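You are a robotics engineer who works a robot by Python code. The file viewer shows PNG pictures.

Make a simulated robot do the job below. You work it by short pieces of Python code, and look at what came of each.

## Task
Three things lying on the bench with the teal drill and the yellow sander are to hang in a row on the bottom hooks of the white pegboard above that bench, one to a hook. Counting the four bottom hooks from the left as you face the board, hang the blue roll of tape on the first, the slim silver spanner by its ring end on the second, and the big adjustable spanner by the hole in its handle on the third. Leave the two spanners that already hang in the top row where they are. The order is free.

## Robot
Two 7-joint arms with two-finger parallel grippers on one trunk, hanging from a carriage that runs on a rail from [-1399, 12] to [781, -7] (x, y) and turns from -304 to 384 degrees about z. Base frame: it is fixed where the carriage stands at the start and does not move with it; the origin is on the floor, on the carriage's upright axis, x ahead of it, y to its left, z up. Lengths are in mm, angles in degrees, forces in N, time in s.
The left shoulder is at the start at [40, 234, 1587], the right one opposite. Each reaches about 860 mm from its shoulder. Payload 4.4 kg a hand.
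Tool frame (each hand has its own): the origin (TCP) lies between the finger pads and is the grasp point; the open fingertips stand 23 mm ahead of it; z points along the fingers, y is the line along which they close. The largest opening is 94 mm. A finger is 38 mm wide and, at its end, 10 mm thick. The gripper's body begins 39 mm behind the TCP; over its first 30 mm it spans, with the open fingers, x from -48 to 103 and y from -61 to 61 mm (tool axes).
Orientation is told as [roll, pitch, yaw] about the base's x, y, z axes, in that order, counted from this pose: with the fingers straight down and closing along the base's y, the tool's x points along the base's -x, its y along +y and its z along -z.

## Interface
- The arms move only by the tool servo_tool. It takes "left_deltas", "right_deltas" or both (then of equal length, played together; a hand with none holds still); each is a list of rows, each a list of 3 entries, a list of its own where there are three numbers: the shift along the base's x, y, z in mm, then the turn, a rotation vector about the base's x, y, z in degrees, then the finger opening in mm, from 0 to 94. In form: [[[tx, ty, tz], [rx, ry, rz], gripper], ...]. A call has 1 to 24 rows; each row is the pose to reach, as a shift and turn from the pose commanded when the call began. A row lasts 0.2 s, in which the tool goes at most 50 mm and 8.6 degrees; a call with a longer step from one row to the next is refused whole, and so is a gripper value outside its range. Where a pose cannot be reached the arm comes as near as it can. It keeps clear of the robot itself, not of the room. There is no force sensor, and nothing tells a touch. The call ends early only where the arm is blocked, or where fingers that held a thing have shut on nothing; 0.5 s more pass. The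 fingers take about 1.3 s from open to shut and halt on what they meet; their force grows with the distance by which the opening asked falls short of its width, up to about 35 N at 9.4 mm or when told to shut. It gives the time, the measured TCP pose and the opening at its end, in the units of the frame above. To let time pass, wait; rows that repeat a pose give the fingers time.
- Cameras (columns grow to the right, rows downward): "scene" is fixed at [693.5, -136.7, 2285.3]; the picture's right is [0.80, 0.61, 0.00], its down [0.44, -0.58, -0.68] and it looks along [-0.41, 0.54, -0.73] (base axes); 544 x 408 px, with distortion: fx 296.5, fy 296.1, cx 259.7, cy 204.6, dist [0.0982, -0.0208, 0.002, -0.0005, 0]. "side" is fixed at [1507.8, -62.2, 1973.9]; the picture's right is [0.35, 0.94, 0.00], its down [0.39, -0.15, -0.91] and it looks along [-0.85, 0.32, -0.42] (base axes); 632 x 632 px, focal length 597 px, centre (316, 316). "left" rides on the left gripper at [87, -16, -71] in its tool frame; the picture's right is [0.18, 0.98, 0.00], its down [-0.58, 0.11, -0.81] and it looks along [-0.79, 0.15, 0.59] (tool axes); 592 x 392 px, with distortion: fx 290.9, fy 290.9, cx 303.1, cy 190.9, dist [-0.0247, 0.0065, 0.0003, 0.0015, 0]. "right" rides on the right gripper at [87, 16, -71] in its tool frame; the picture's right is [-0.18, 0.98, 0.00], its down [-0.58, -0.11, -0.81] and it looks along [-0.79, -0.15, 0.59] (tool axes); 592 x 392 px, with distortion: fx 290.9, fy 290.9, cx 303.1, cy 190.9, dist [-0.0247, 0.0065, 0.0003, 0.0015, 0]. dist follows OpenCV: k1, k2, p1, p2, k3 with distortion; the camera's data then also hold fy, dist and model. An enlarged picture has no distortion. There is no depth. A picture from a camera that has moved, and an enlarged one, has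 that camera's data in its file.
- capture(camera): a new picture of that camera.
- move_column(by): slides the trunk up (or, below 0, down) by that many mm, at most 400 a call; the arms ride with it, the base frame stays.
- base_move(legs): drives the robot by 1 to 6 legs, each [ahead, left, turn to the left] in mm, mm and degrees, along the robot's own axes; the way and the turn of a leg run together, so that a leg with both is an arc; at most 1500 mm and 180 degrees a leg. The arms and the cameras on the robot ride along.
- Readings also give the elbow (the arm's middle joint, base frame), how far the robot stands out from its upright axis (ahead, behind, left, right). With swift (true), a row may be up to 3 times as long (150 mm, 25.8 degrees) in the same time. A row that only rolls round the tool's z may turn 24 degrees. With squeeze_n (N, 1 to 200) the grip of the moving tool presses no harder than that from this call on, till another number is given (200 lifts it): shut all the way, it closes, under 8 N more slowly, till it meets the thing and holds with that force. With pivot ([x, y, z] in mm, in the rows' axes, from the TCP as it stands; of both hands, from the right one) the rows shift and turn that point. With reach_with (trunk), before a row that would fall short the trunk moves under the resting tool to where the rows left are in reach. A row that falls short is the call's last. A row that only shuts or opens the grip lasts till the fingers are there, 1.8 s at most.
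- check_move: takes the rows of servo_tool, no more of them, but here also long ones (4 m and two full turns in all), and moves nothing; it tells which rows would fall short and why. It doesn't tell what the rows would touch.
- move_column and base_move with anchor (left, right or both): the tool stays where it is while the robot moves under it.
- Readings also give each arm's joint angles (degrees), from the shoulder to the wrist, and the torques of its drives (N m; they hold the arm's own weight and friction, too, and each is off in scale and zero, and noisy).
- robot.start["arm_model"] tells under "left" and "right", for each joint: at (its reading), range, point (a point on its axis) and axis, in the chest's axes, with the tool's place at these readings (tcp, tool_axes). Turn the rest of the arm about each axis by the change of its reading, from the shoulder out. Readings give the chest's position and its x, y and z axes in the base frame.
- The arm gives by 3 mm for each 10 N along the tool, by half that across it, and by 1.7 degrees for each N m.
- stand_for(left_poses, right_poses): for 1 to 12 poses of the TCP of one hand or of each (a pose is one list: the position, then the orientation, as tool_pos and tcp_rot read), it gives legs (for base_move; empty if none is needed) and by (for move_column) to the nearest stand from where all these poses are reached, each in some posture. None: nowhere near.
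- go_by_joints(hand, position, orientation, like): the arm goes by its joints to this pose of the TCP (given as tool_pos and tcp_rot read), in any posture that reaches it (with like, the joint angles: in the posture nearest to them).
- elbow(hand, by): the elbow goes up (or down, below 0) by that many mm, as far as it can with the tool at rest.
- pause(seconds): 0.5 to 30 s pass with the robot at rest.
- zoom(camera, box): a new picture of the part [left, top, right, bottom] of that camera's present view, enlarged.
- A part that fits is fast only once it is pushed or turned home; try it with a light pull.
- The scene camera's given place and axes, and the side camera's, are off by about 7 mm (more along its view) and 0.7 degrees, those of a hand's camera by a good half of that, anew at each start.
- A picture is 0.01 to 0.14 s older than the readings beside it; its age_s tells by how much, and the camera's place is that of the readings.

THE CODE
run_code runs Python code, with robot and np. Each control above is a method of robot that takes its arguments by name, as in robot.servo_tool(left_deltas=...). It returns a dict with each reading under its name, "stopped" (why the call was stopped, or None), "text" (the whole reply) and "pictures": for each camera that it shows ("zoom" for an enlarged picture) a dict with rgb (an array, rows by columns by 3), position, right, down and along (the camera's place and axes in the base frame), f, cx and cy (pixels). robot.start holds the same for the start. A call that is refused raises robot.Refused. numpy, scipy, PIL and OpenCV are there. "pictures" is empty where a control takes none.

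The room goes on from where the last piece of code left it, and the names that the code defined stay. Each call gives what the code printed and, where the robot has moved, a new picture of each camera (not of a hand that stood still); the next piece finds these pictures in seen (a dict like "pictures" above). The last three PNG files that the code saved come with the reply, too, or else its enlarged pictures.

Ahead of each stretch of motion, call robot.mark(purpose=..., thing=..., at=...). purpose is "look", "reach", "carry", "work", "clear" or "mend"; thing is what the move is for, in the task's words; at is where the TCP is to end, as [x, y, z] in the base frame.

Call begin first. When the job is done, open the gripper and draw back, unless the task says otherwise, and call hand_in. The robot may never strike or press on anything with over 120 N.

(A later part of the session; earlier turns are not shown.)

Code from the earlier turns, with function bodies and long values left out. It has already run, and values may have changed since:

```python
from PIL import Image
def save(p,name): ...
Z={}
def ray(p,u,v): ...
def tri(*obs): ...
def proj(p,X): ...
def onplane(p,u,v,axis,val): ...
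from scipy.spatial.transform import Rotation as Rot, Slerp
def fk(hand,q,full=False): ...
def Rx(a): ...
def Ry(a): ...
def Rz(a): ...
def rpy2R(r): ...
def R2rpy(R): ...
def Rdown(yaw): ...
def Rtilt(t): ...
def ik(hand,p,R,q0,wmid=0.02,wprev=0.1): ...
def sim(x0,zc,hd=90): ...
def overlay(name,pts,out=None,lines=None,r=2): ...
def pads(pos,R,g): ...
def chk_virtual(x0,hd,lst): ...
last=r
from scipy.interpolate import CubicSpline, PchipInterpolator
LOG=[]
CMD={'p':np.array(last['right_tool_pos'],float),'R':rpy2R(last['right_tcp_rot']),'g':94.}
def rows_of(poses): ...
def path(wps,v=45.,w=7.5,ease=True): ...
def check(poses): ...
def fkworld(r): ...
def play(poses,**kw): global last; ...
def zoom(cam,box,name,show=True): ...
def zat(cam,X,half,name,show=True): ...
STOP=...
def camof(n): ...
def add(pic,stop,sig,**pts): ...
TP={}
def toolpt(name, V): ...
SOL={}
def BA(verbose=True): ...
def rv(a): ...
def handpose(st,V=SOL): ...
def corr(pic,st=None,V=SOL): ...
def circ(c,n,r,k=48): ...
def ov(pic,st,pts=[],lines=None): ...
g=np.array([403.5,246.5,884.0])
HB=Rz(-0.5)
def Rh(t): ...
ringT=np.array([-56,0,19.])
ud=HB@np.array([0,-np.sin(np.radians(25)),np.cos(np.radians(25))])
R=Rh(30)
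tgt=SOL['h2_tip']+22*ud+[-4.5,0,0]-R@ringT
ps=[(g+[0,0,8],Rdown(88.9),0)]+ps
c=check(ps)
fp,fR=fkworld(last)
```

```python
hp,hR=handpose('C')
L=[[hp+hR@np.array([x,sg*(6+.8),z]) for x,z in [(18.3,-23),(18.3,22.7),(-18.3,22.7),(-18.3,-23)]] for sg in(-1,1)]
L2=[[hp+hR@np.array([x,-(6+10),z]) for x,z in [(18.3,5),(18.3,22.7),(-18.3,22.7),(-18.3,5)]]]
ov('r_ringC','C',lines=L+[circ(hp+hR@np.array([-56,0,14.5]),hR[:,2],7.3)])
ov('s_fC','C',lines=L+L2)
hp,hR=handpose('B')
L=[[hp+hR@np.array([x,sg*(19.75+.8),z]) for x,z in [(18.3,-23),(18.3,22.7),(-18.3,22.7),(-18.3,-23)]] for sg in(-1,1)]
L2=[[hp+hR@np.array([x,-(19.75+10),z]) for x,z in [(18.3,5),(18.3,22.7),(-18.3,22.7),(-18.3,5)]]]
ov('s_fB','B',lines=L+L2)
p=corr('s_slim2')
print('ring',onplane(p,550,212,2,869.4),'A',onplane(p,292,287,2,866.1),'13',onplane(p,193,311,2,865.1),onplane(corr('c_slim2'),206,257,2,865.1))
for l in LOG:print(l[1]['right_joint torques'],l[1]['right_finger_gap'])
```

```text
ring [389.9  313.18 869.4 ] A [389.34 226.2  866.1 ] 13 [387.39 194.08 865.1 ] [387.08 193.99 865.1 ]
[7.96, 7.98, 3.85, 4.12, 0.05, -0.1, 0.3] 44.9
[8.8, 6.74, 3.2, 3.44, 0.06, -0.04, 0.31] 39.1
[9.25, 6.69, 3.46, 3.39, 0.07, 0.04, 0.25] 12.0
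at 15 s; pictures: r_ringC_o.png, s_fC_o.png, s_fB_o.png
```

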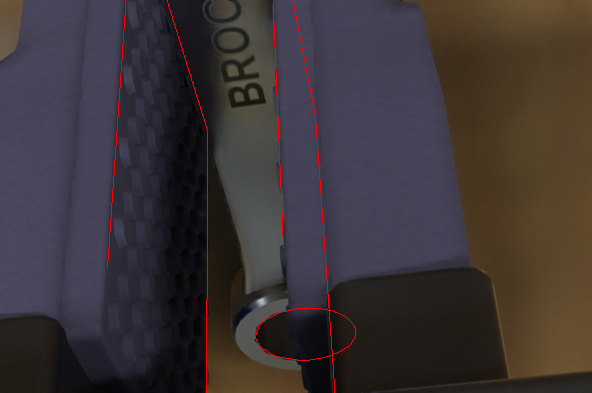

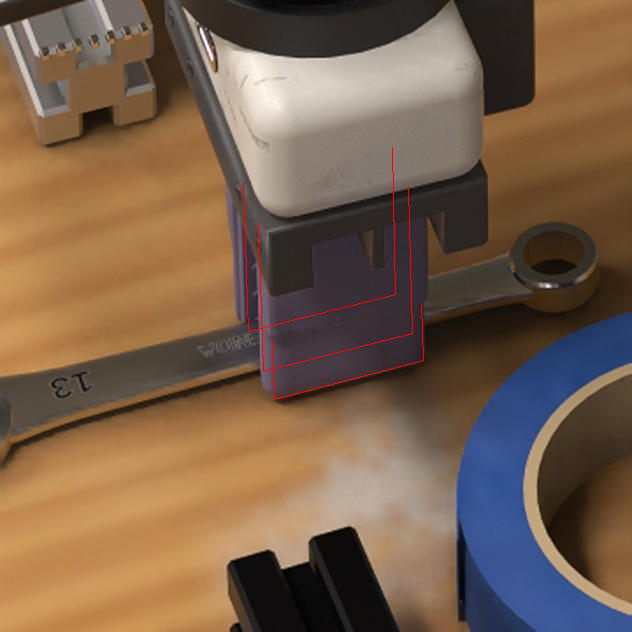

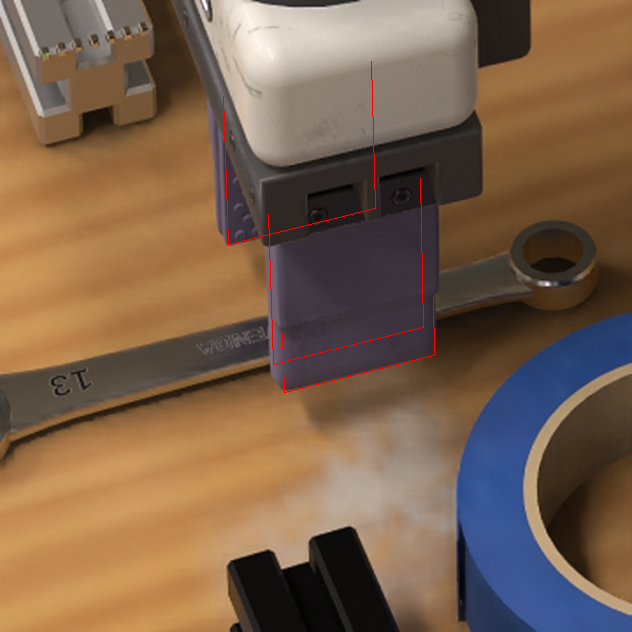

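```python
zoom('side',[505,270,575,340],'s_shR')
zoom('scene',[375,180,435,225],'c_shR')
zoom('side',[385,205,445,265],'s_shL')
```

```text
at 15 s; pictures: s_shR.png, c_shR.png, s_shL.png
```

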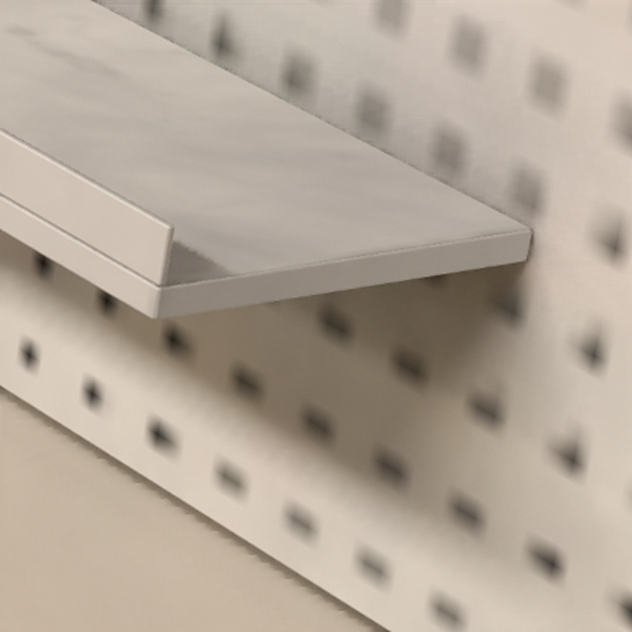

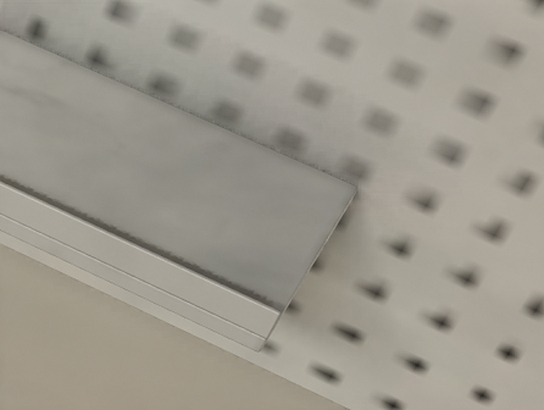

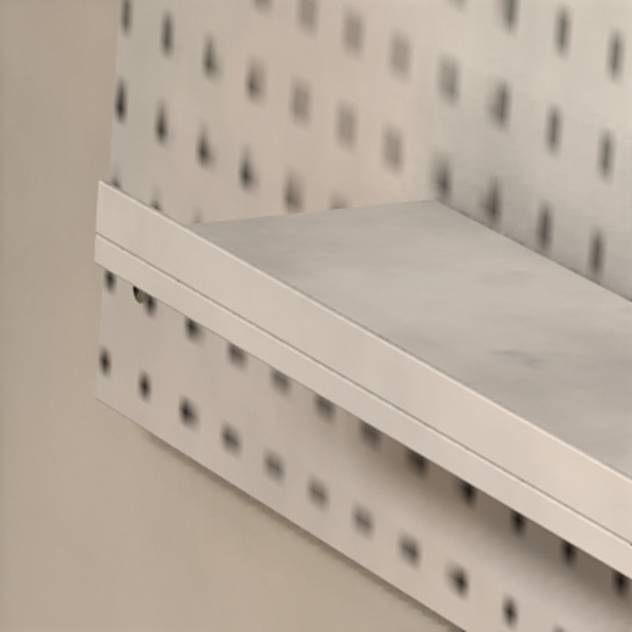

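```python
zoom('scene',[245,135,365,225],'c_shL')
zoom('side',[385,285,485,385],'s_sign')
im=Image.fromarray(Z['right1']['rgb']).crop((220,70,400,210)).resize((900,700),Image.BICUBIC);im.save('r1crop.png')
```

```text
at 15 s; pictures: c_shL.png, s_sign.png, r1crop.png
```

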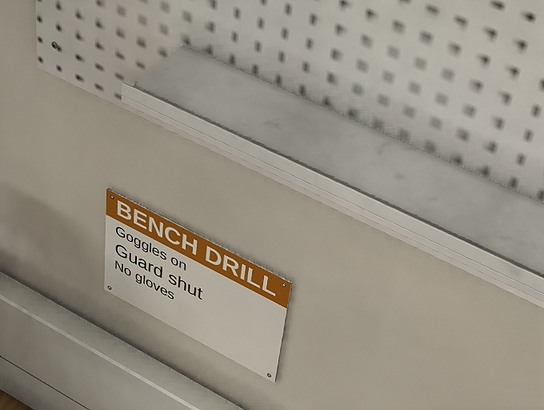

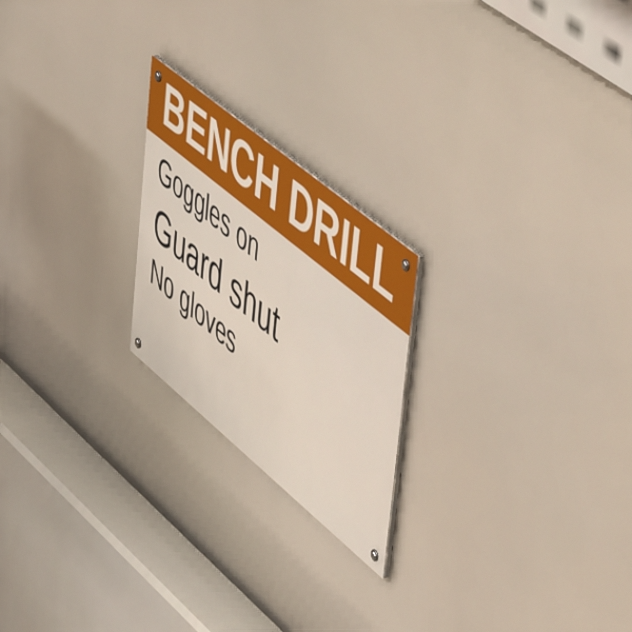

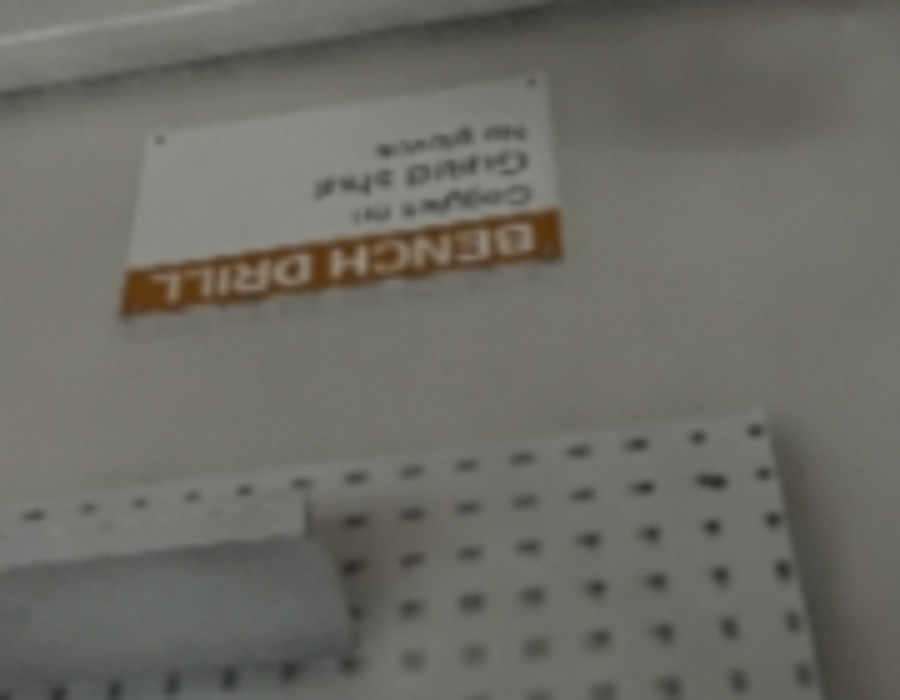

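```python
add('s_shR',None,1.5,lipR=(171,226),shRb=(532,230),shRf=(160,287))
add('c_shR',None,1.5,lipR=(279,312),shRb=(357,186),shRf=(266,339))
add('s_shL',None,1.5,lipL=(100,181),shLb=(436,200),bdBL=(97,398),bscrew=(139,294))
add('c_shL',None,1.5,lipL=(122,82),shLb=(181,44),bdBL=(37,68),bscrew=(56,46),sgBL=(109,288),sgBR=(269,375),sgTL=(107,188),sgTR=(292,281))
add('s_sign',None,1.5,sgBL=(138,343),sgBR=(374,554),sgTL=(153,55),sgTR=(418,256))
cr=lambda u,v:(220+u/5,70+v/5)
add('right1','1',.6,sgBL=cr(532,83),sgBR=cr(160,139),sgTL=cr(563,258),sgTR=cr(120,317),bscrew=cr(714,482))
BA(['side','scene','right','S1','lipR','shRb','shRf','lipL','shLb','bdBL','h1_tipL','h1_tipR','h2_tip','h2_bend','h2_root','h3_tip','h3_bend','h3_root','adj_hole','adj_jaw1','adj_jaw2','slim_ring'])
```

```text
side [ 0.25 -4.14 -1.17  0.23 -0.    0.01] +- [2.42 3.25 2.32 0.06 0.11 0.15]
scene [-3.55  7.89 -4.86 -0.11  0.23  0.21] +- [1.75 1.69 1.47 0.06 0.08 0.14]
right [-0.2  -0.49 -1.43 -0.38 -0.27  0.25] +- [0.46 0.29 0.35 0.11 0.14 0.17]
S1 [ 0.01 -0.   -0.03  0.01 -0.03  0.02] +- [0.59 0.59 0.59 0.12 0.13 0.14]
lipR [ 666.77  673.04 1541.28] +- [1.55 1.38 1.06]
shRb [ 667.69  769.99 1527.  ] +- [1.74 1.46 1.09]
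shRf [ 667.14  672.35 1527.56] +- [1.55 1.38 1.06]
lipL [ 127.33  677.95 1541.62] +- [2.72 1.69 1.28]
shLb [ 125.31  777.6  1526.57] +- [2.98 1.96 1.39]
bdBL [ -50.59  777.04 1421.02] +- [3.57 2.39 1.82]
h1_tipL [  19.06  718.02 1738.87] +- [2.23 1.6  1.27]
h1_tipR [  41.64  717.55 1739.05] +- [2.17 1.54 1.24]
h2_tip [ 283.16  690.96 1739.97] +- [1.86 1.21 1.  ]
h2_bend [ 283.09  699.18 1721.96] +- [1.86 1.21 1.  ]
h2_root [ 284.19  768.53 1718.28] +- [2.   1.3  1.04]
h3_tip [ 511.4   689.05 1739.49] +- [1.73 1.31 0.98]
h3_bend [ 511.96  696.89 1721.8 ] +- [1.74 1.31 0.98]
h3_root [ 512.86  765.97 1718.24] +- [1.87 1.37 1.02]
adj_hole [258.92 144.25 868.63] +- [1.35 0.81 1.42]
adj_jaw1 [ 63.32 140.83 874.79] +- [1.65 1.16 1.64]
adj_jaw2 [ 67.18 153.06 873.94] +- [1.65 1.16 1.64]
slim_ring [404.41 302.42 869.43] +- [0.56 0.64 0.69]
at 15 s; pictures: none, as the robot has not moved
```

```python
R=Rdown(89.15);g=np.array([389.0,243.2,883.1])
ps=path([([389,250,990],R,34),(g+[0,0,8],R,30)])+[(g,R,26)]
ps=[(p_,R_,max(g_,min(34,12*(i+1))) if i<5 else g_) for i,(p_,R_,g_) in enumerate(ps)]
c=check(ps);print(len(ps),c);assert 'every row' in c
robot.mark(purpose='mend',thing='slim silver spanner',at=list(map(float,g)))
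play(ps);STOP['E']=(CMD['p'].copy(),CMD['R'].copy())
zoom('right',[220,50,400,170],'r_E')
zoom('side',[245,495,305,555],'s_E')
```

```text
10 every row is in reach
t 17.2 cmd [389.  243.2 883.1] read-cmd [ 0.2 -1.3  1.6] fk-cmd [ 0.2  -2.12  0.97] rot [-0.1   0.    0.05] gap 26.1
  q [39.2, 40.9, -122.6, 78.8, 31.7, -29.8, 88.1] tau [8.8, 7.53, 3.84, 3.38, -0.16, 0.04, 0.25] elbow [529.3, 222.2, 1342.5] chest [69.8, -1.1, 1585.0]
at 17 s; pictures: scene, right, side, r_E.png, s_E.png
```

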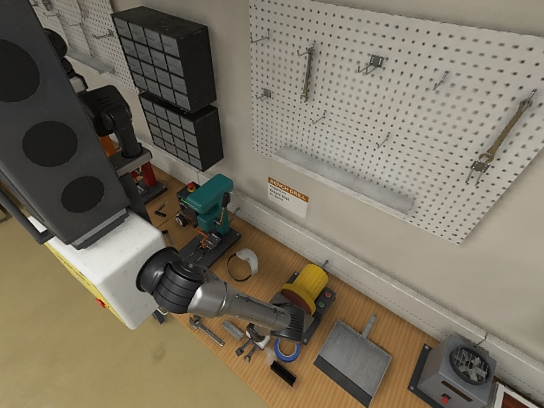

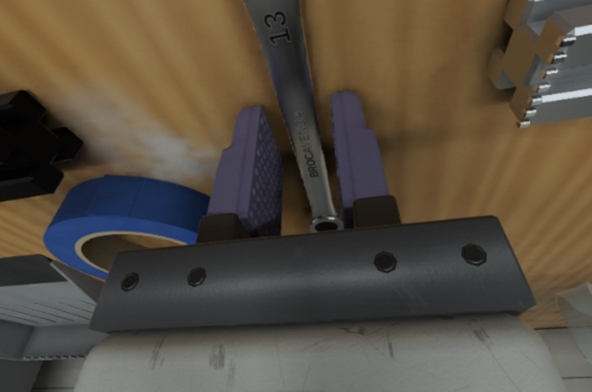

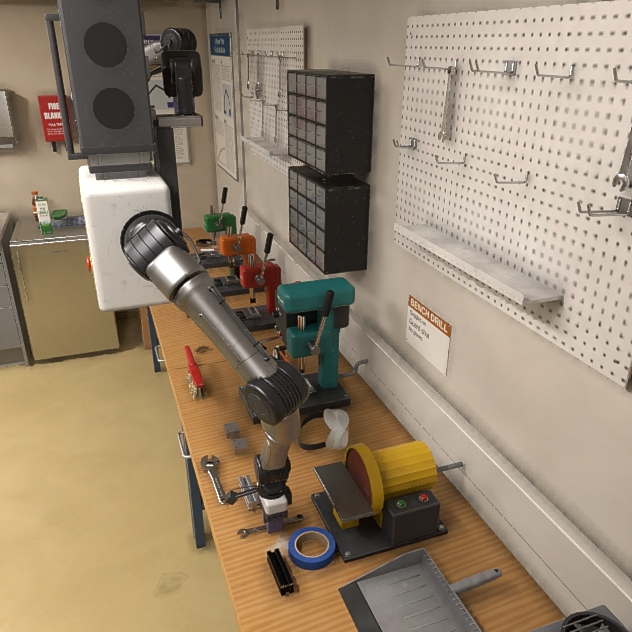

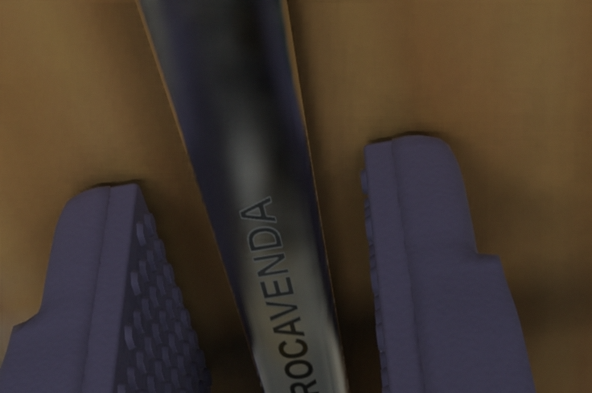

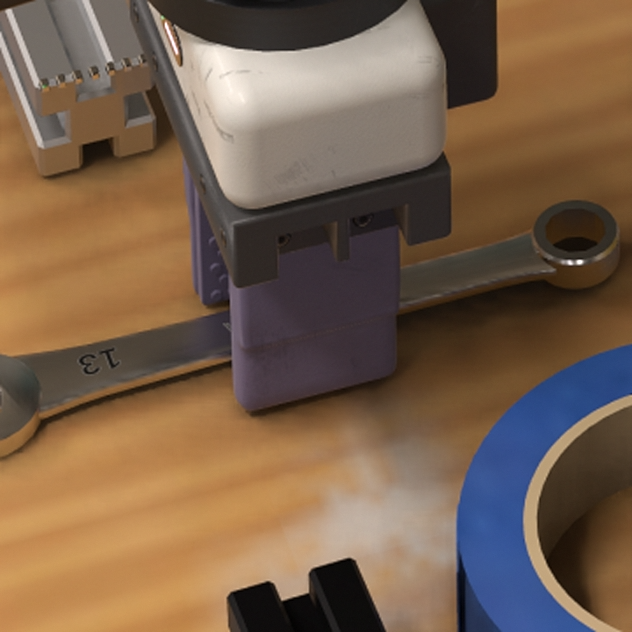

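```python
STOP['E']=(CMD['p']+[.5,-1.6,1.0],CMD['R'].copy())
add('s_slim2',None,1.5,ring2=(550,212),txtA2=(292,287),n13_2=(193,311));add('c_slim2',None,1.5,n13_2=(206,257))
add('s_E','E',2,ring2=(575,230),n13_2=(99,362),T_fpp_26=(204,305),T_sp0=(225,239),T_sp1=(203,189))
add('r_E','E',3,txtA2=(256,210),T_fpp_26=(366,142),T_fpm_26=(138,183))
zoom('right',[240,0,340,66],'r_E13');zoom('right',[275,180,375,246],'r_Ering')
BA(['SE','ring2','txtA2','n13_2','slim_ring'])
hp,hR=handpose('E');print(hp)
for k in ['ring2','txtA2','n13_2']:print(k,hR.T@(SOL[k]-hp))
p=corr('r_E','E')
for uv in [(135,0),(291,0),(197,200),(320,200),(262,392),(350,392)]:print(hR.T@(onplane(p,*uv,2,SOL['txtA2'][2]-2)-hp))
```

```text
resid ('s_h1', None, 'h1_tipL') [36.68 66.95]
resid ('s_h1', None, 'h1_tipR') [30.27 73.36]
resid ('s_h1', None, 'h1_bendL') [31.8  63.29]
resid ('s_h1', None, 'h1_bendR') [28.11 68.84]
resid ('s_h1', None, 'h1_rootL') [29.76 69.75]
resid ('c_h1', None, 'h1_rootL') [ 5.23 -0.04]
resid ('s_h1', None, 'h1_rootR') [19.94 70.17]
resid ('s_h2', None, 'h2_tip') [-42.76 107.27]
resid ('s_h2', None, 'h2_bend') [-44.69  98.82]
resid ('s_h2', None, 'h2_root') [-62.79  98.68]
resid ('s_h2', None, 'h2_top') [-63.12 107.17]
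resid ('s_h3', None, 'h3_tip') [-152.92  144.38]
resid ('c_h3', None, 'h3_tip') [ 0.68 -3.17]
resid ('s_h3', None, 'h3_bend') [-153.89  132.82]
resid ('s_h3', None, 'h3_root') [-175.74  133.72]
resid ('s_h3', None, 'h3_top') [-177.5  145.4]
resid ('s_adj', None, 'adj_hole') [  85.89 -278.76]
resid ('s_adj', None, 'adj_jaw1') [ 121.09 -238.51]
resid ('c_adj', None, 'adj_jaw1') [0.25 3.44]
resid ('s_adj', None, 'adj_jaw2') [ 116.6  -237.06]
resid ('c_adj', None, 'adj_jaw2') [0.14 3.48]
resid ('s_adj', None, 'adj_win1') [ 120.48 -245.98]
resid ('c_adj', None, 'adj_win1') [0.13 3.37]
resid ('s_adj', None, 'adj_win2') [ 110.97 -242.88]
resid ('c_adj', None, 'adj_win2') [-0.    3.18]
resid ('s_adj', None, 'adj_neckL') [ 115.76 -254.26]
resid ('c_adj', None, 'adj_neckL') [-0.03  3.16]
resid ('s_slim', None, 'slim_ring') [  21.4  -238.41]
resid ('c_slim', None, 'slim_ring') [  1.35 -21.58]
resid ('s_slim', None, 'slim_jaw1') [  46.79 -263.87]
resid ('s_slim', None, 'slim_jaw2') [  44.91 -267.69]
resid ('s_slim', None, 'slim_13') [  30.04 -255.27]
resid ('c_slim', None, 'slim_13') [-4.15  1.9 ]
resid ('s_slim', None, 'blk_c1') [  16.67 -269.48]
resid ('s_slim', None, 'blk_c2') [  11.   -259.46]
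resid ('c_slim', None, 'blk_c2') [ 5.2  -5.24]
resid ('s_adj', None, 'alu_c1') [  78.38 -249.13]
resid ('c_adj', None, 'alu_c1') [-1.08  3.48]
resid ('s_adj', None, 'alu_c2') [  68.06 -242.98]
resid ('c_adj', None, 'alu_c2') [-1.32  3.51]
resid ('s_items', None, 'bolt') [ -21.59 -104.47]
resid ('c_tape', None, 'bolt') [-2.66 -8.41]
resid ('s_rh', '0', 'T_sm0') [157.51  91.85]
resid ('s_rh', '0', 'T_sm1') [148.31  91.  ]
resid ('s_rh', '0', 'T_sm2') [136.48  89.91]
resid ('s_rh', '0', 'T_sm3') [129.49  90.15]
resid ('s_rh', '0', 'T_fmm_94') [163.71  75.33]
resid ('s_rh', '0', 'T_fmp_94') [117.9   76.82]
resid ('s_rh', '0', 'T_fpp_94') [121.91  72.79]
resid ('s_lh', 'L0', 'T_sm0') [ 64.78 107.88]
resid ('s_lh', 'L0', 'T_sm1') [ 60.83 106.94]
resid ('s_lh', 'L0', 'T_sm3') [ 54.09 105.21]
resid ('s_lh', 'L0', 'T_fmm_94') [ 71.35 101.4 ]
resid ('s_lh', 'L0', 'T_fmp_94') [ 44.65 101.94]
resid ('s_lh', 'L0', 'T_fpp_94') [48.82 93.59]
resid ('c_rh', '0', 'T_sm0') [-10.54   3.1 ]
resid ('c_rh', '0', 'T_sm1') [-8.95  1.81]
resid ('c_rh', '0', 'T_sm3') [-0.07 -7.15]
resid ('c_rh', '0', 'T_fmm_94') [-4.78  4.82]
resid ('c_rh', '0', 'T_fmp_94') [-4.15  3.24]
resid ('s_fA', 'A', 'T_sp0') [  16.95 -342.24]
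resid ('s_fA', 'A', 'T_sp1') [  22.19 -340.35]
resid ('s_fA', 'A', 'T_fpp_45') [  40.19 -332.39]
resid ('c_fA', 'A', 'T_sp0') [-11.13 -11.18]
resid ('r_fLA', 'A', 'T_fpm_45') [18.7  -3.77]
resid ('r_fLA', 'A', 'T_fmm_45') [15.03 -0.77]
resid ('r_f0', '0', 'T_fpm_94') [11.96 -2.64]
resid ('r_f0', '0', 'T_fmm_94') [ 8.75 -2.94]
resid ('r_f0', '0', 'T_fpp_94') [-10.01   1.92]
resid ('r_f0', '0', 'T_fmp_94') [-7.03  3.04]
resid ('r_ringA', 'A', 'slim_ring') [-11.    -0.01]
resid ('c_tape', None, 'flap') [-5.3  -9.71]
resid ('r_ringB', 'B', 'slim_ring') [ -5.49 -44.39]
resid ('s_fB', 'B', 'slim_ring') [  28.5  -319.17]
resid ('s_fB', 'B', 'T_fpp_39.5') [  34.75 -359.27]
resid ('r_hB', 'B', 'txtA') [-20.04 -34.94]
resid ('s_fB', 'B', 'txtA') [  32.78 -329.01]
resid ('s_fA', 'A', 'txtA') [  30.18 -329.31]
resid ('s_fA', 'A', 'slim_ring') [  27.9  -318.47]
resid ('s_shR', None, 'lipR') [-208.31   24.25]
resid ('s_shR', None, 'shRb') [-234.62   27.29]
resid ('s_shR', None, 'shRf') [-208.14   10.17]
resid ('c_shR', None, 'lipR') [-0.86 -7.38]
resid ('c_shR', None, 'shRb') [-1.05 -5.18]
resid ('c_shR', None, 'shRf') [ -1.01 -11.37]
resid ('s_shL', None, 'lipL') [33.43 11.41]
resid ('s_shL', None, 'shLb') [-8.81 11.98]
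resid ('s_shL', None, 'bdBL') [44.92  0.33]
resid ('s_shL', None, 'bscrew') [30.04 -3.96]
resid ('c_shL', None, 'lipL') [ 6.19 -2.64]
resid ('c_shL', None, 'bdBL') [5.81 5.11]
resid ('c_shL', None, 'bscrew') [0.62 3.47]
resid ('c_shL', None, 'sgBL') [0.21 3.81]
resid ('c_shL', None, 'sgBR') [-0.87  3.96]
resid ('c_shL', None, 'sgTL') [0.42 6.53]
resid ('c_shL', None, 'sgTR') [-1.12  7.71]
resid ('s_sign', None, 'sgBL') [ -5.11 -48.28]
resid ('s_sign', None, 'sgBR') [-45.45 -53.33]
resid ('s_sign', None, 'sgTL') [  0.01 -21.33]
resid ('s_sign', None, 'sgTR') [-44.15 -21.23]
resid ('right1', '1', 'bscrew') [-0.43  1.9 ]
resid ('s_slim2', None, 'ring2') [-523.12 -689.38]
resid ('s_slim2', None, 'txtA2') [  23.81 -265.54]
resid ('s_slim2', None, 'n13_2') [  12.63 -235.61]
resid ('c_slim2', None, 'n13_2') [ 1.99 28.66]
resid ('s_E', 'E', 'ring2') [-697.13 -919.21]
resid ('s_E', 'E', 'n13_2') [  17.21 -314.17]
resid ('s_E', 'E', 'T_fpp_26') [  38.87 -361.  ]
resid ('s_E', 'E', 'T_sp0') [  18.27 -373.88]
resid ('s_E', 'E', 'T_sp1') [  24.6  -371.28]
resid ('r_E', 'E', 'txtA2') [ -5.12 -21.18]
resid ('r_E', 'E', 'T_fpm_26') [ 6.62 -1.67]
SE [ 0.61 -1.19 -1.01  0.03  0.04  0.01] +- [0.71 0.99 0.9  0.15 0.15 0.15]
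ring2 [1115.96   19.26 1660.42] +- [496.23 297.61 444.25]
txtA2 [390.86 221.83 863.1 ] +- [ 3.04 12.11 16.59]
n13_2 [405.08 177.48 862.27] +- [ 6.09  5.53 63.35]
slim_ring [406.99 308.22 858.56] +- [1.19 5.23 6.28]
[390.11 240.41 883.09]
ring2 [ 210.11 -728.48 -777.93]
txtA2 [18.58 -1.03 19.98]
n13_2 [ 62.71 -15.9   20.78]
[45.46 -8.87 21.96]
[41.98  8.7  21.98]
[16.68 -9.12 21.98]
[13.32  7.67 21.99]
[-25.54  -8.55  22.  ]
[-28.59   6.53  22.01]
at 17 s; pictures: r_E13.png, r_Ering.png
```

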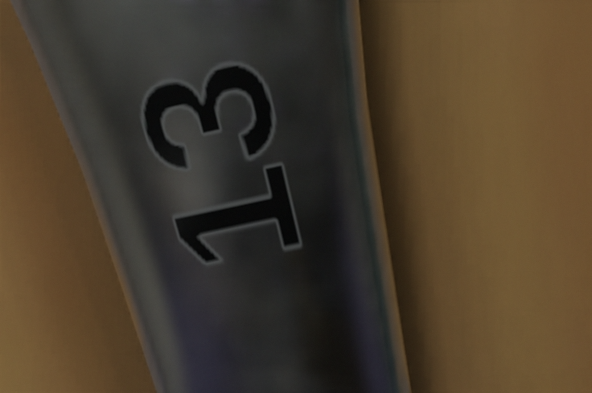

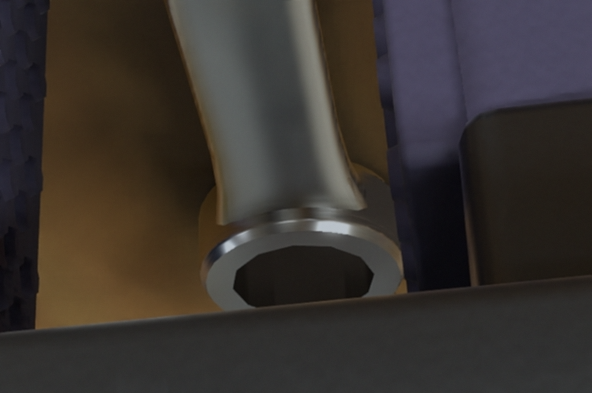

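```python
add('r_Ering','E',4,ring2=(303,279));add('r_E13','E',8,n13_2=(220,163))
SOL.clear();BA(['side','scene','right','SE','ring2','txtA2','n13_2','slim_ring'])
hp,hR=handpose('E');print(hp)
for k in ['ring2','txtA2','n13_2']:print(k,hR.T@(SOL[k]-hp))
p=corr('r_E','E')
for uv in [(135,0),(291,0),(197,200),(320,200),(262,392),(350,392)]:print(hR.T@(onplane(p,*uv,2,SOL['txtA2'][2]-2)-hp))
```

```text
side [-0.57 -4.65 -0.2   0.23 -0.05 -0.03] +- [2.35 3.16 2.24 0.06 0.1  0.15]
scene [-4.09  7.9  -4.71 -0.12  0.2   0.2 ] +- [1.72 1.65 1.45 0.06 0.08 0.14]
right [-0.17 -0.46 -1.36 -0.36 -0.3   0.26] +- [0.43 0.28 0.34 0.1  0.13 0.17]
SE [-0.23 -0.   -0.06  0.05  0.08  0.02] +- [0.5  0.41 0.5  0.14 0.15 0.14]
ring2 [389.9  313.19 869.01] +- [0.69 0.64 0.74]
txtA2 [388.94 226.54 865.78] +- [0.6  0.65 0.79]
n13_2 [387.85 193.91 865.48] +- [0.6  0.55 0.76]
slim_ring [404.59 302.46 869.42] +- [0.52 0.57 0.64]
[389.27 241.6  884.04]
ring2 [-71.59   0.38  15.09]
txtA2 [15.07  0.09 18.25]
n13_2 [47.72  0.71 18.52]
[41.24 -6.73 20.22]
[38.23  8.56 20.25]
[16.18 -6.91 20.24]
[13.27  7.7  20.27]
[-20.6   -6.35  20.27]
[-23.26   6.78  20.29]
at 17 s; pictures: none, as the robot has not moved
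```

```python
CMD['p']=hp.copy();R=CMD['R'];g=np.array([389.0,241.6,882.6])
robot.mark(purpose='mend',thing='slim silver spanner',at=list(map(float,g)))
play([(g,R,26),(g,R,0)],squeeze_n=7)
zoom('right',[240,0,340,66],'r_F13');zoom('right',[275,180,375,246],'r_Fring');zoom('right',[220,50,400,170],'r_F')
```

```text
t 18.6 cmd [389.  241.6 882.6] read-cmd [0.6 1.6 0.6] fk-cmd [-0.63  1.15 -0.12] rot [-0.1  -0.1   0.05] gap 13.2
  q [39.1, 40.6, -122.5, 78.3, 31.8, -29.6, 87.9] tau [8.32, 6.59, 4.17, 3.4, -0.04, -0.01, 0.38] elbow [528.2, 220.7, 1342.2] chest [69.9, -1.1, 1584.9]
at 19 s; pictures: scene, right, side, r_F13.png, r_Fring.png, r_F.png
```

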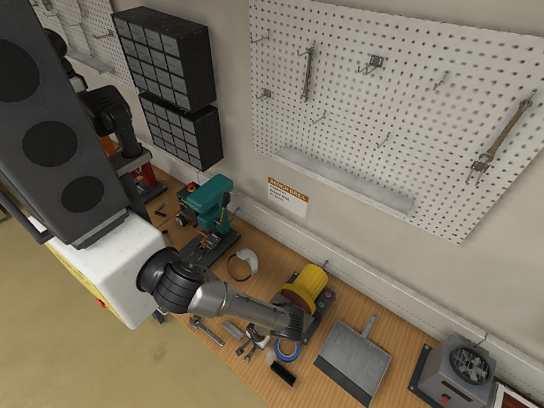

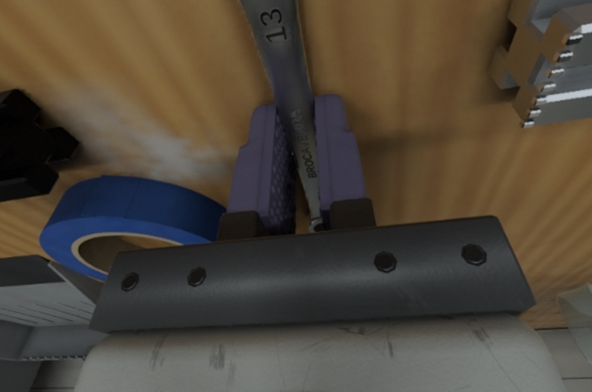

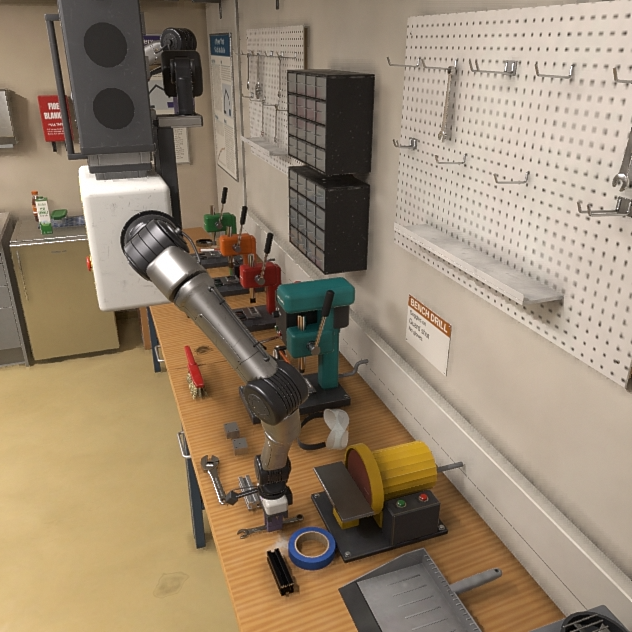

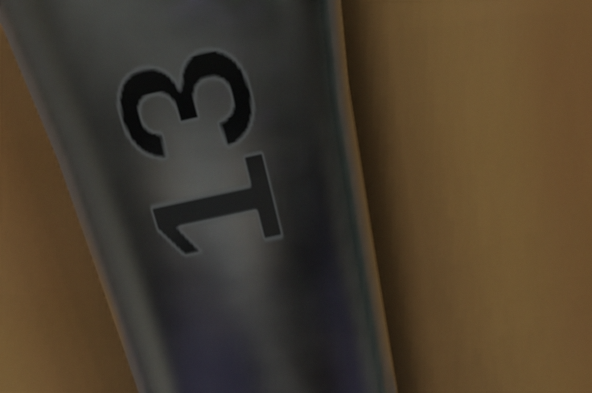

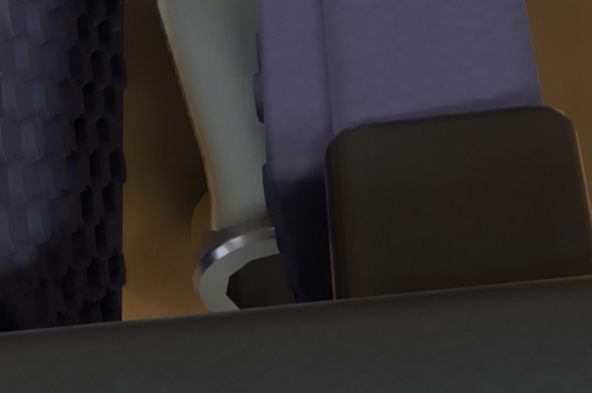

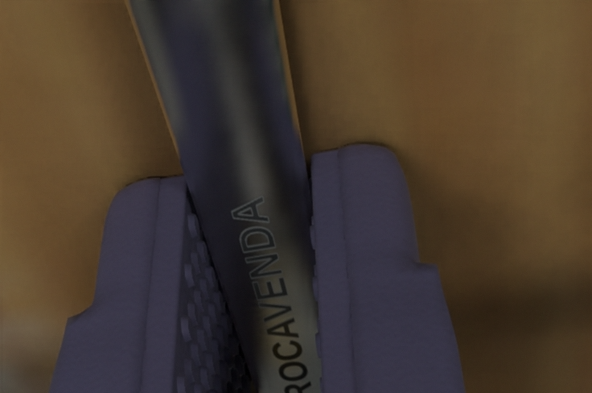

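```python
robot.mark(purpose='carry',thing='slim silver spanner',at=[284,695,1645])
play([(g+[0,0,z],R,0) for z in (2,5,9,14,20,25)])
zoom('right',[240,0,340,66],'r_G13');zoom('right',[275,180,375,246],'r_Gring');zoom('right',[220,50,400,170],'r_G',False)
zoom('side',[232,480,312,560],'s_G')
```

```text
t 20.3 cmd [389.  241.6 907.6] read-cmd [-1.6  0.8  0.1] fk-cmd [-1.53  0.86 -0.56] rot [-0.   -0.1   0.05] gap 13.2
  q [41.6, 43.5, -123.1, 84.7, 30.5, -32.7, 89.2] tau [9.0, 6.25, 3.49, 4.1, 0.03, 0.06, 0.29] elbow [541.6, 220.7, 1360.7] chest [69.8, -1.1, 1585.2]
at 20 s; pictures: scene, right, side, r_G13.png, r_Gring.png, s_G.png
```

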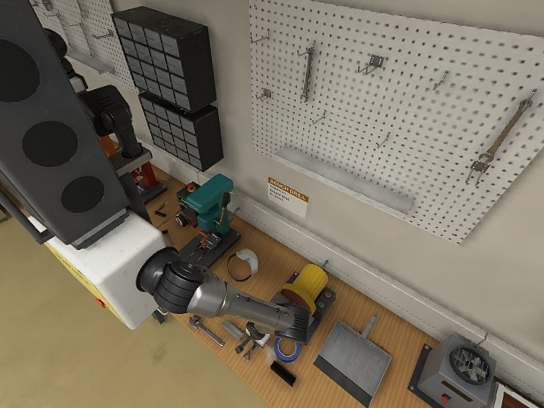

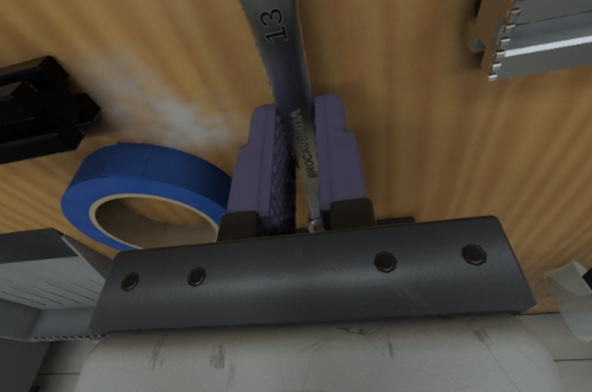

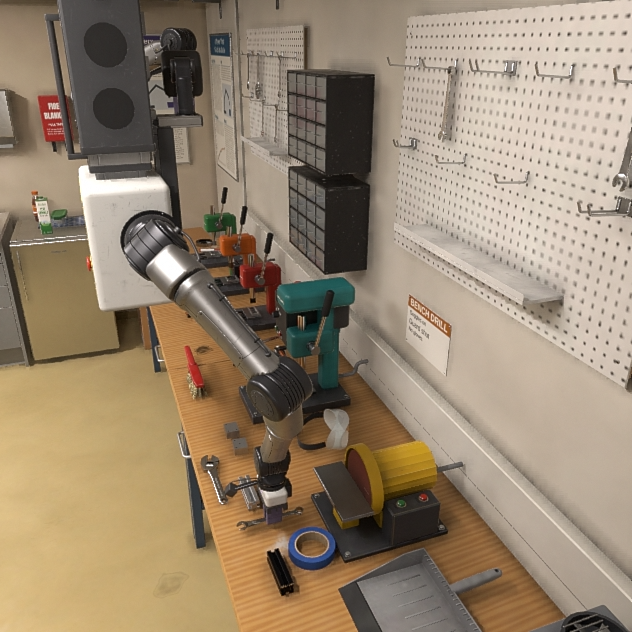

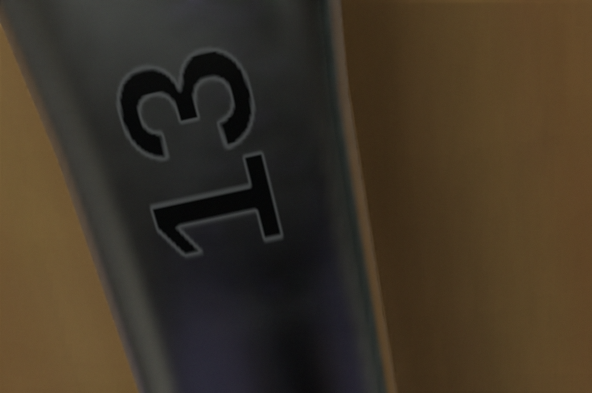

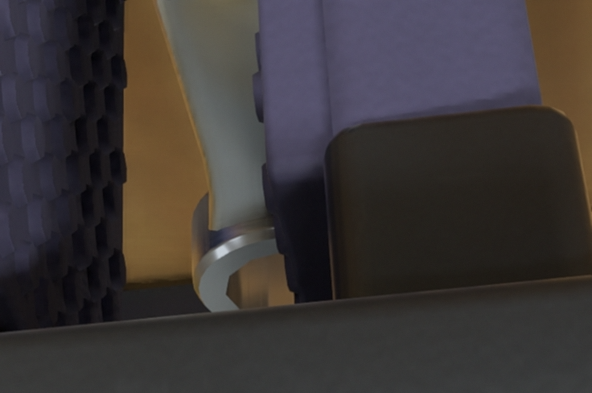

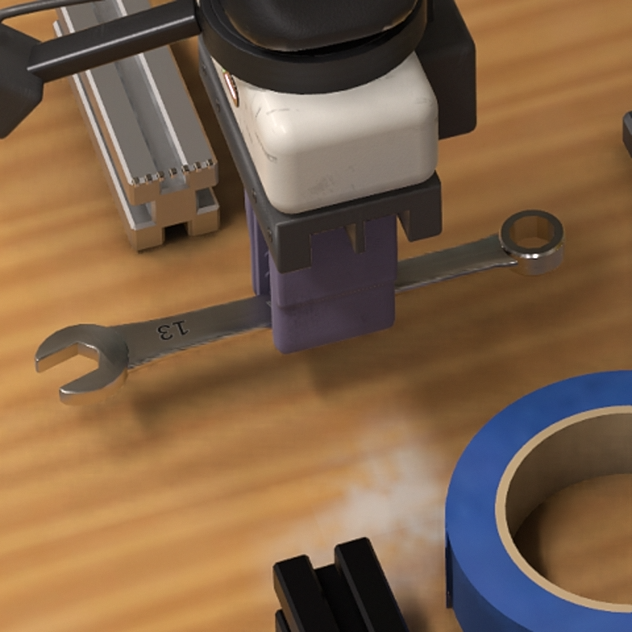

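```python
def path(wps,v=45.,w=7.5,ramp=(0.3,0.65)):
    W=[(CMD['p'],CMD['R'],CMD['g'])]+[(np.array(p,float),R,g) for p,R,g in wps]
    d=[0]
    for a,b in zip(W,W[1:]):
        d.append(d[-1]+max(np.linalg.norm(b[0]-a[0])/v,np.degrees(Rot.from_matrix(b[1]@a[1].T).magnitude())/w,1e-3))
    ps=PchipInterpolator(d,np.array([x[0] for x in W]));sl=Slerp(d,Rot.from_matrix([x[1] for x in W]))
    t=np.linspace(0,d[-1],600);t[-1]=d[-1];Pp=ps(t);Rr=sl(t)
    c=np.r_[0,np.cumsum(np.maximum(np.maximum(np.linalg.norm(np.diff(Pp,axis=0),axis=1)/v,np.degrees((Rr[1:]*Rr[:-1].inv()).magnitude())/w),1e-9))]
    n=1
    while True:
        wt=np.array([(list(ramp)+[1])[min(i,n-1-i,len(ramp))] for i in range(n)],float)
        if wt.sum()>=c[-1]:break
        n+=1
    u=np.cumsum(wt)/wt.sum()*c[-1];tt=np.clip(np.interp(u,c,t),0,d[-1])
    return [(ps(x),sl(x).as_matrix(),float(np.interp(x,d,[y[2] for y in W]))) for x in tt]
CMD['p']=CMD['p']+[-.7,.6,0]
ringT=np.array([-71,-.2,18.5])
R=Rh(32);tgt=SOL['h2_tip']+24*ud+[-5,0,0]-R@ringT
ps=path([([388,250,1000],CMD['R'],0),([370,345,1300],Rh(14),0),([296,545,1690],Rh(30),0),(tgt,R,0)],v=44)
c=check(ps);print(tgt,len(ps),c);assert 'every row' in c
play(ps);STOP['D']=(CMD['p'].copy(),CMD['R'].copy())
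zoom('right',[255,165,375,245],'r_D')
zat('side',SOL['h2_tip']+[0,-10,10],40,'s_D')
zat('scene',SOL['h2_tip']+[0,-10,10],30,'c_D')
```

```text
[ 277.36  610.77 1739.78] 24 every row is in reach
t 25.5 cmd [ 277.36  610.77 1739.78] read-cmd [2.04 2.13 1.22] fk-cmd [ 0.92  2.27 -1.32] rot [-0.2  -0.08 -0.05] gap 13.2
  q [119.7, 35.8, -88.1, 82.7, 87.8, -90.9, 47.7] tau [18.2, -2.74, 9.25, -1.32, -0.6, 0.53, 0.37] elbow [493.6, 320.4, 1742.2] chest [69.8, -1.1, 1585.1]
at 25 s; pictures: scene, right, side, r_D.png, s_D.png, c_D.png
```

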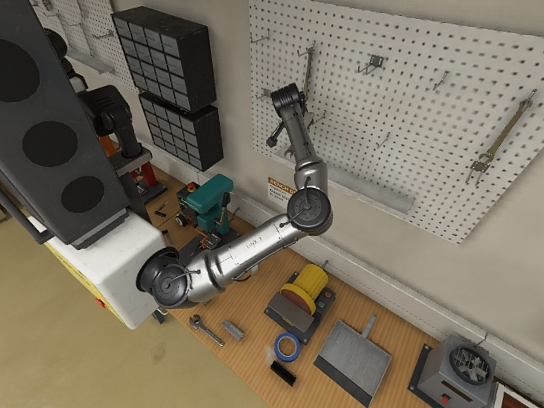

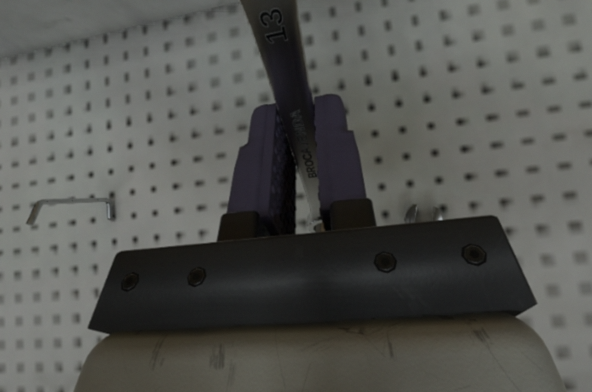

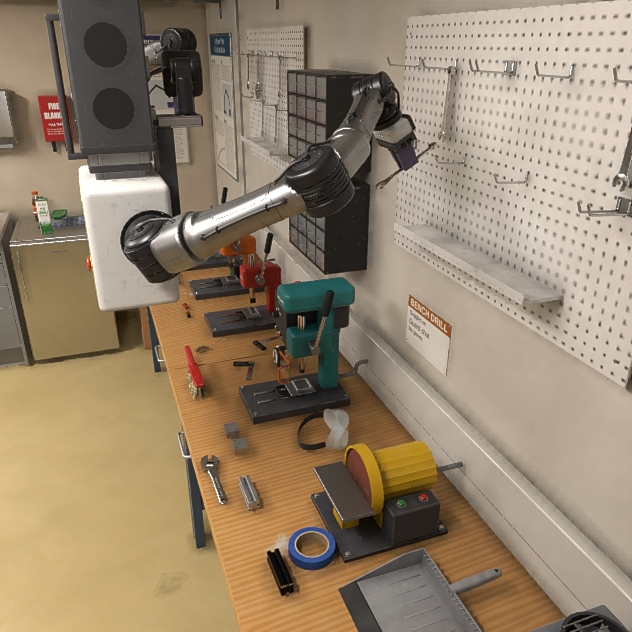

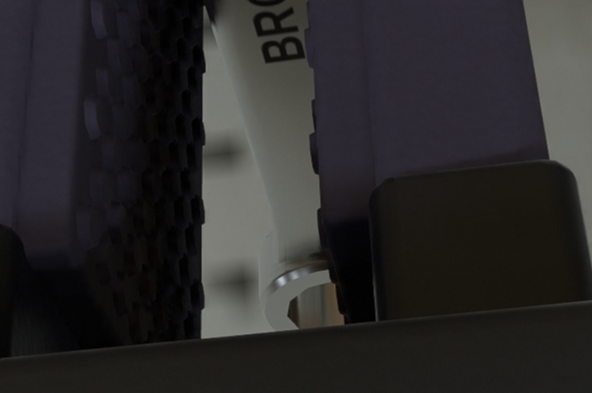

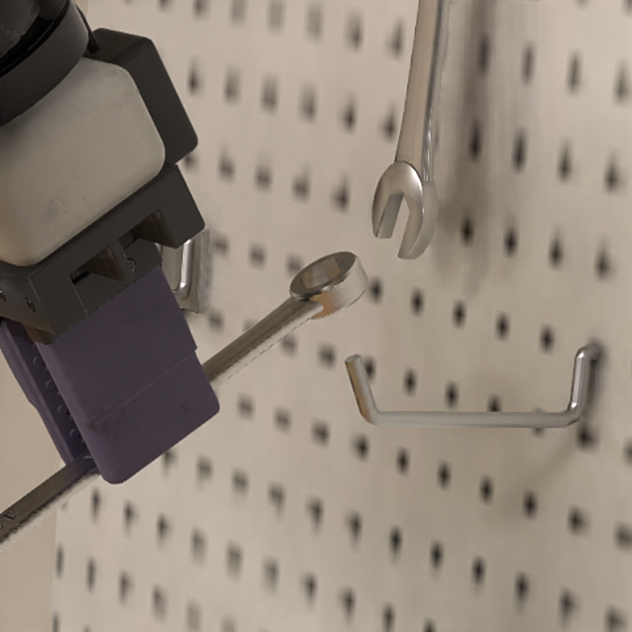

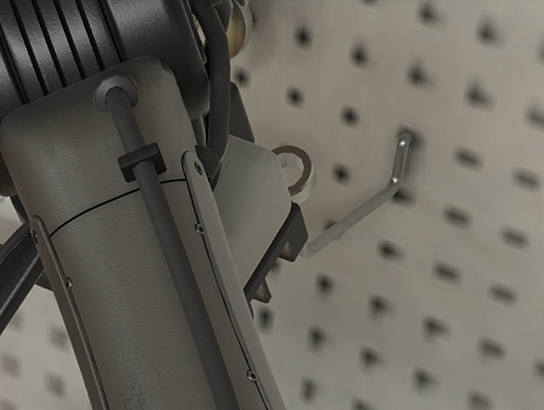

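```python
STOP['D']=(CMD['p']+[1.,1.5,-.3],CMD['R'].copy())
print(tri((corr('s_D'),323,274),(corr('c_D'),286,171)))
print('expected',STOP['D'][0]+CMD['R']@np.array([-71,-.2,14]))
zoom('right',[15,170,135,250],'r_Dh3')
zoom('right',[375,180,475,246],'r_Dsp')
zat('scene',SOL['h2_tip']+[0,-5,15],15,'c_D2')
```

```text
(array([ 281.29,  679.87, 1764.48]), [0.3, 0.3])
expected [ 279.15  679.89 1765.23]
at 25 s; pictures: r_Dh3.png, r_Dsp.png, c_D2.png
```

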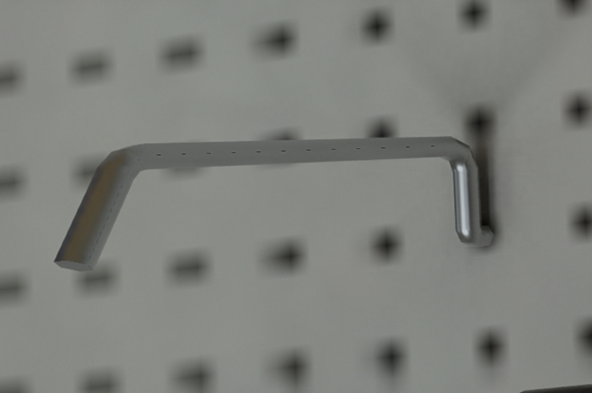

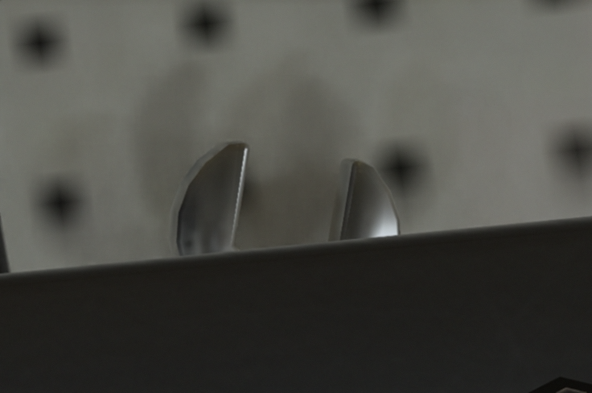

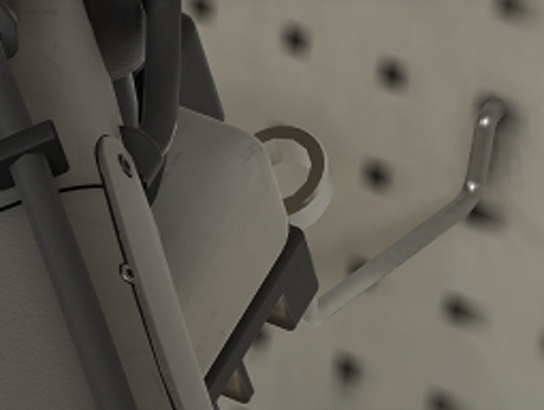

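```python
TP['T_ring']=([-71,-.2,14],[.7,.4,.5])
add('s_D','D',1.5,T_ring=(323,274),h2_tip=(352,358),h2_root=(574,419),h2_bend=(370,418))
add('c_D2','D',3,T_ring=(283,172))
add('r_Dh3','D',2.5,h3_tip=(74,265),h3_bend=(124,158),h3_root=(464,149))
BA(['side','scene','right','SD','T_ring','h2_tip','h2_bend','h2_root','h3_tip','h3_bend','h3_root'])
hp,hR=handpose('D');print(hp,hp-CMD['p'],'ring top',hp+hR@SOL['T_ring'],'tip in tool',hR.T@(SOL['h2_tip']-hp))
cs=[circ(hp+hR@SOL['T_ring'],hR[:,2],7.2),circ(hp+hR@(SOL['T_ring']+[0,0,9]),hR[:,2],10.7)]
hk=[[SOL['h2_tip'],SOL['h2_bend'],SOL['h2_root']]]
ov('s_D','D',lines=cs+hk);ov('c_D2','D',lines=cs+hk);ov('r_D','D',lines=cs+hk)
print('wire dia',22/6285*np.dot(SOL['h2_bend']-Z['s_h2']['position'],Z['s_h2']['along']),25/6285*np.dot(SOL['h3_bend']-Z['s_h2']['position'],Z['s_h2']['along']))
```

```text
side [-1.11 -4.17  1.16  0.26 -0.11  0.03] +- [2.06 2.32 1.98 0.05 0.09 0.11]
scene [-4.41  7.47 -4.43 -0.08  0.16  0.28] +- [1.66 1.37 1.07 0.05 0.06 0.1 ]
right [-0.32 -0.7  -1.34 -0.39 -0.27  0.12] +- [0.41 0.25 0.33 0.1  0.12 0.14]
SD [ 0.2   0.23 -0.24 -0.03 -0.    0.06] +- [0.58 0.55 0.54 0.14 0.12 0.14]
T_ring [-70.63  -0.39  14.11] +- [0.6  0.4  0.46]
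h2_tip [ 281.94  690.41 1740.4 ] +- [1.17 0.92 0.72]
h2_bend [ 281.94  698.52 1722.49] +- [1.18 0.94 0.73]
h2_root [ 282.76  768.32 1718.59] +- [1.26 1.01 0.76]
h3_tip [ 510.73  688.14 1740.51] +- [0.95 0.8  0.69]
h3_bend [ 510.98  696.33 1722.72] +- [0.94 0.8  0.69]
h3_root [ 511.25  766.06 1718.98] +- [1.   0.89 0.72]
[ 278.57  612.5  1739.23] [ 1.2   1.73 -0.54] ring top [ 279.47  679.88 1764.66] tip in tool [-66.74  -2.78  40.27]
wire dia 4.871176703711799 4.756496129395901
at 25 s; pictures: s_D_o.png, c_D2_o.png, r_D_o.png
```

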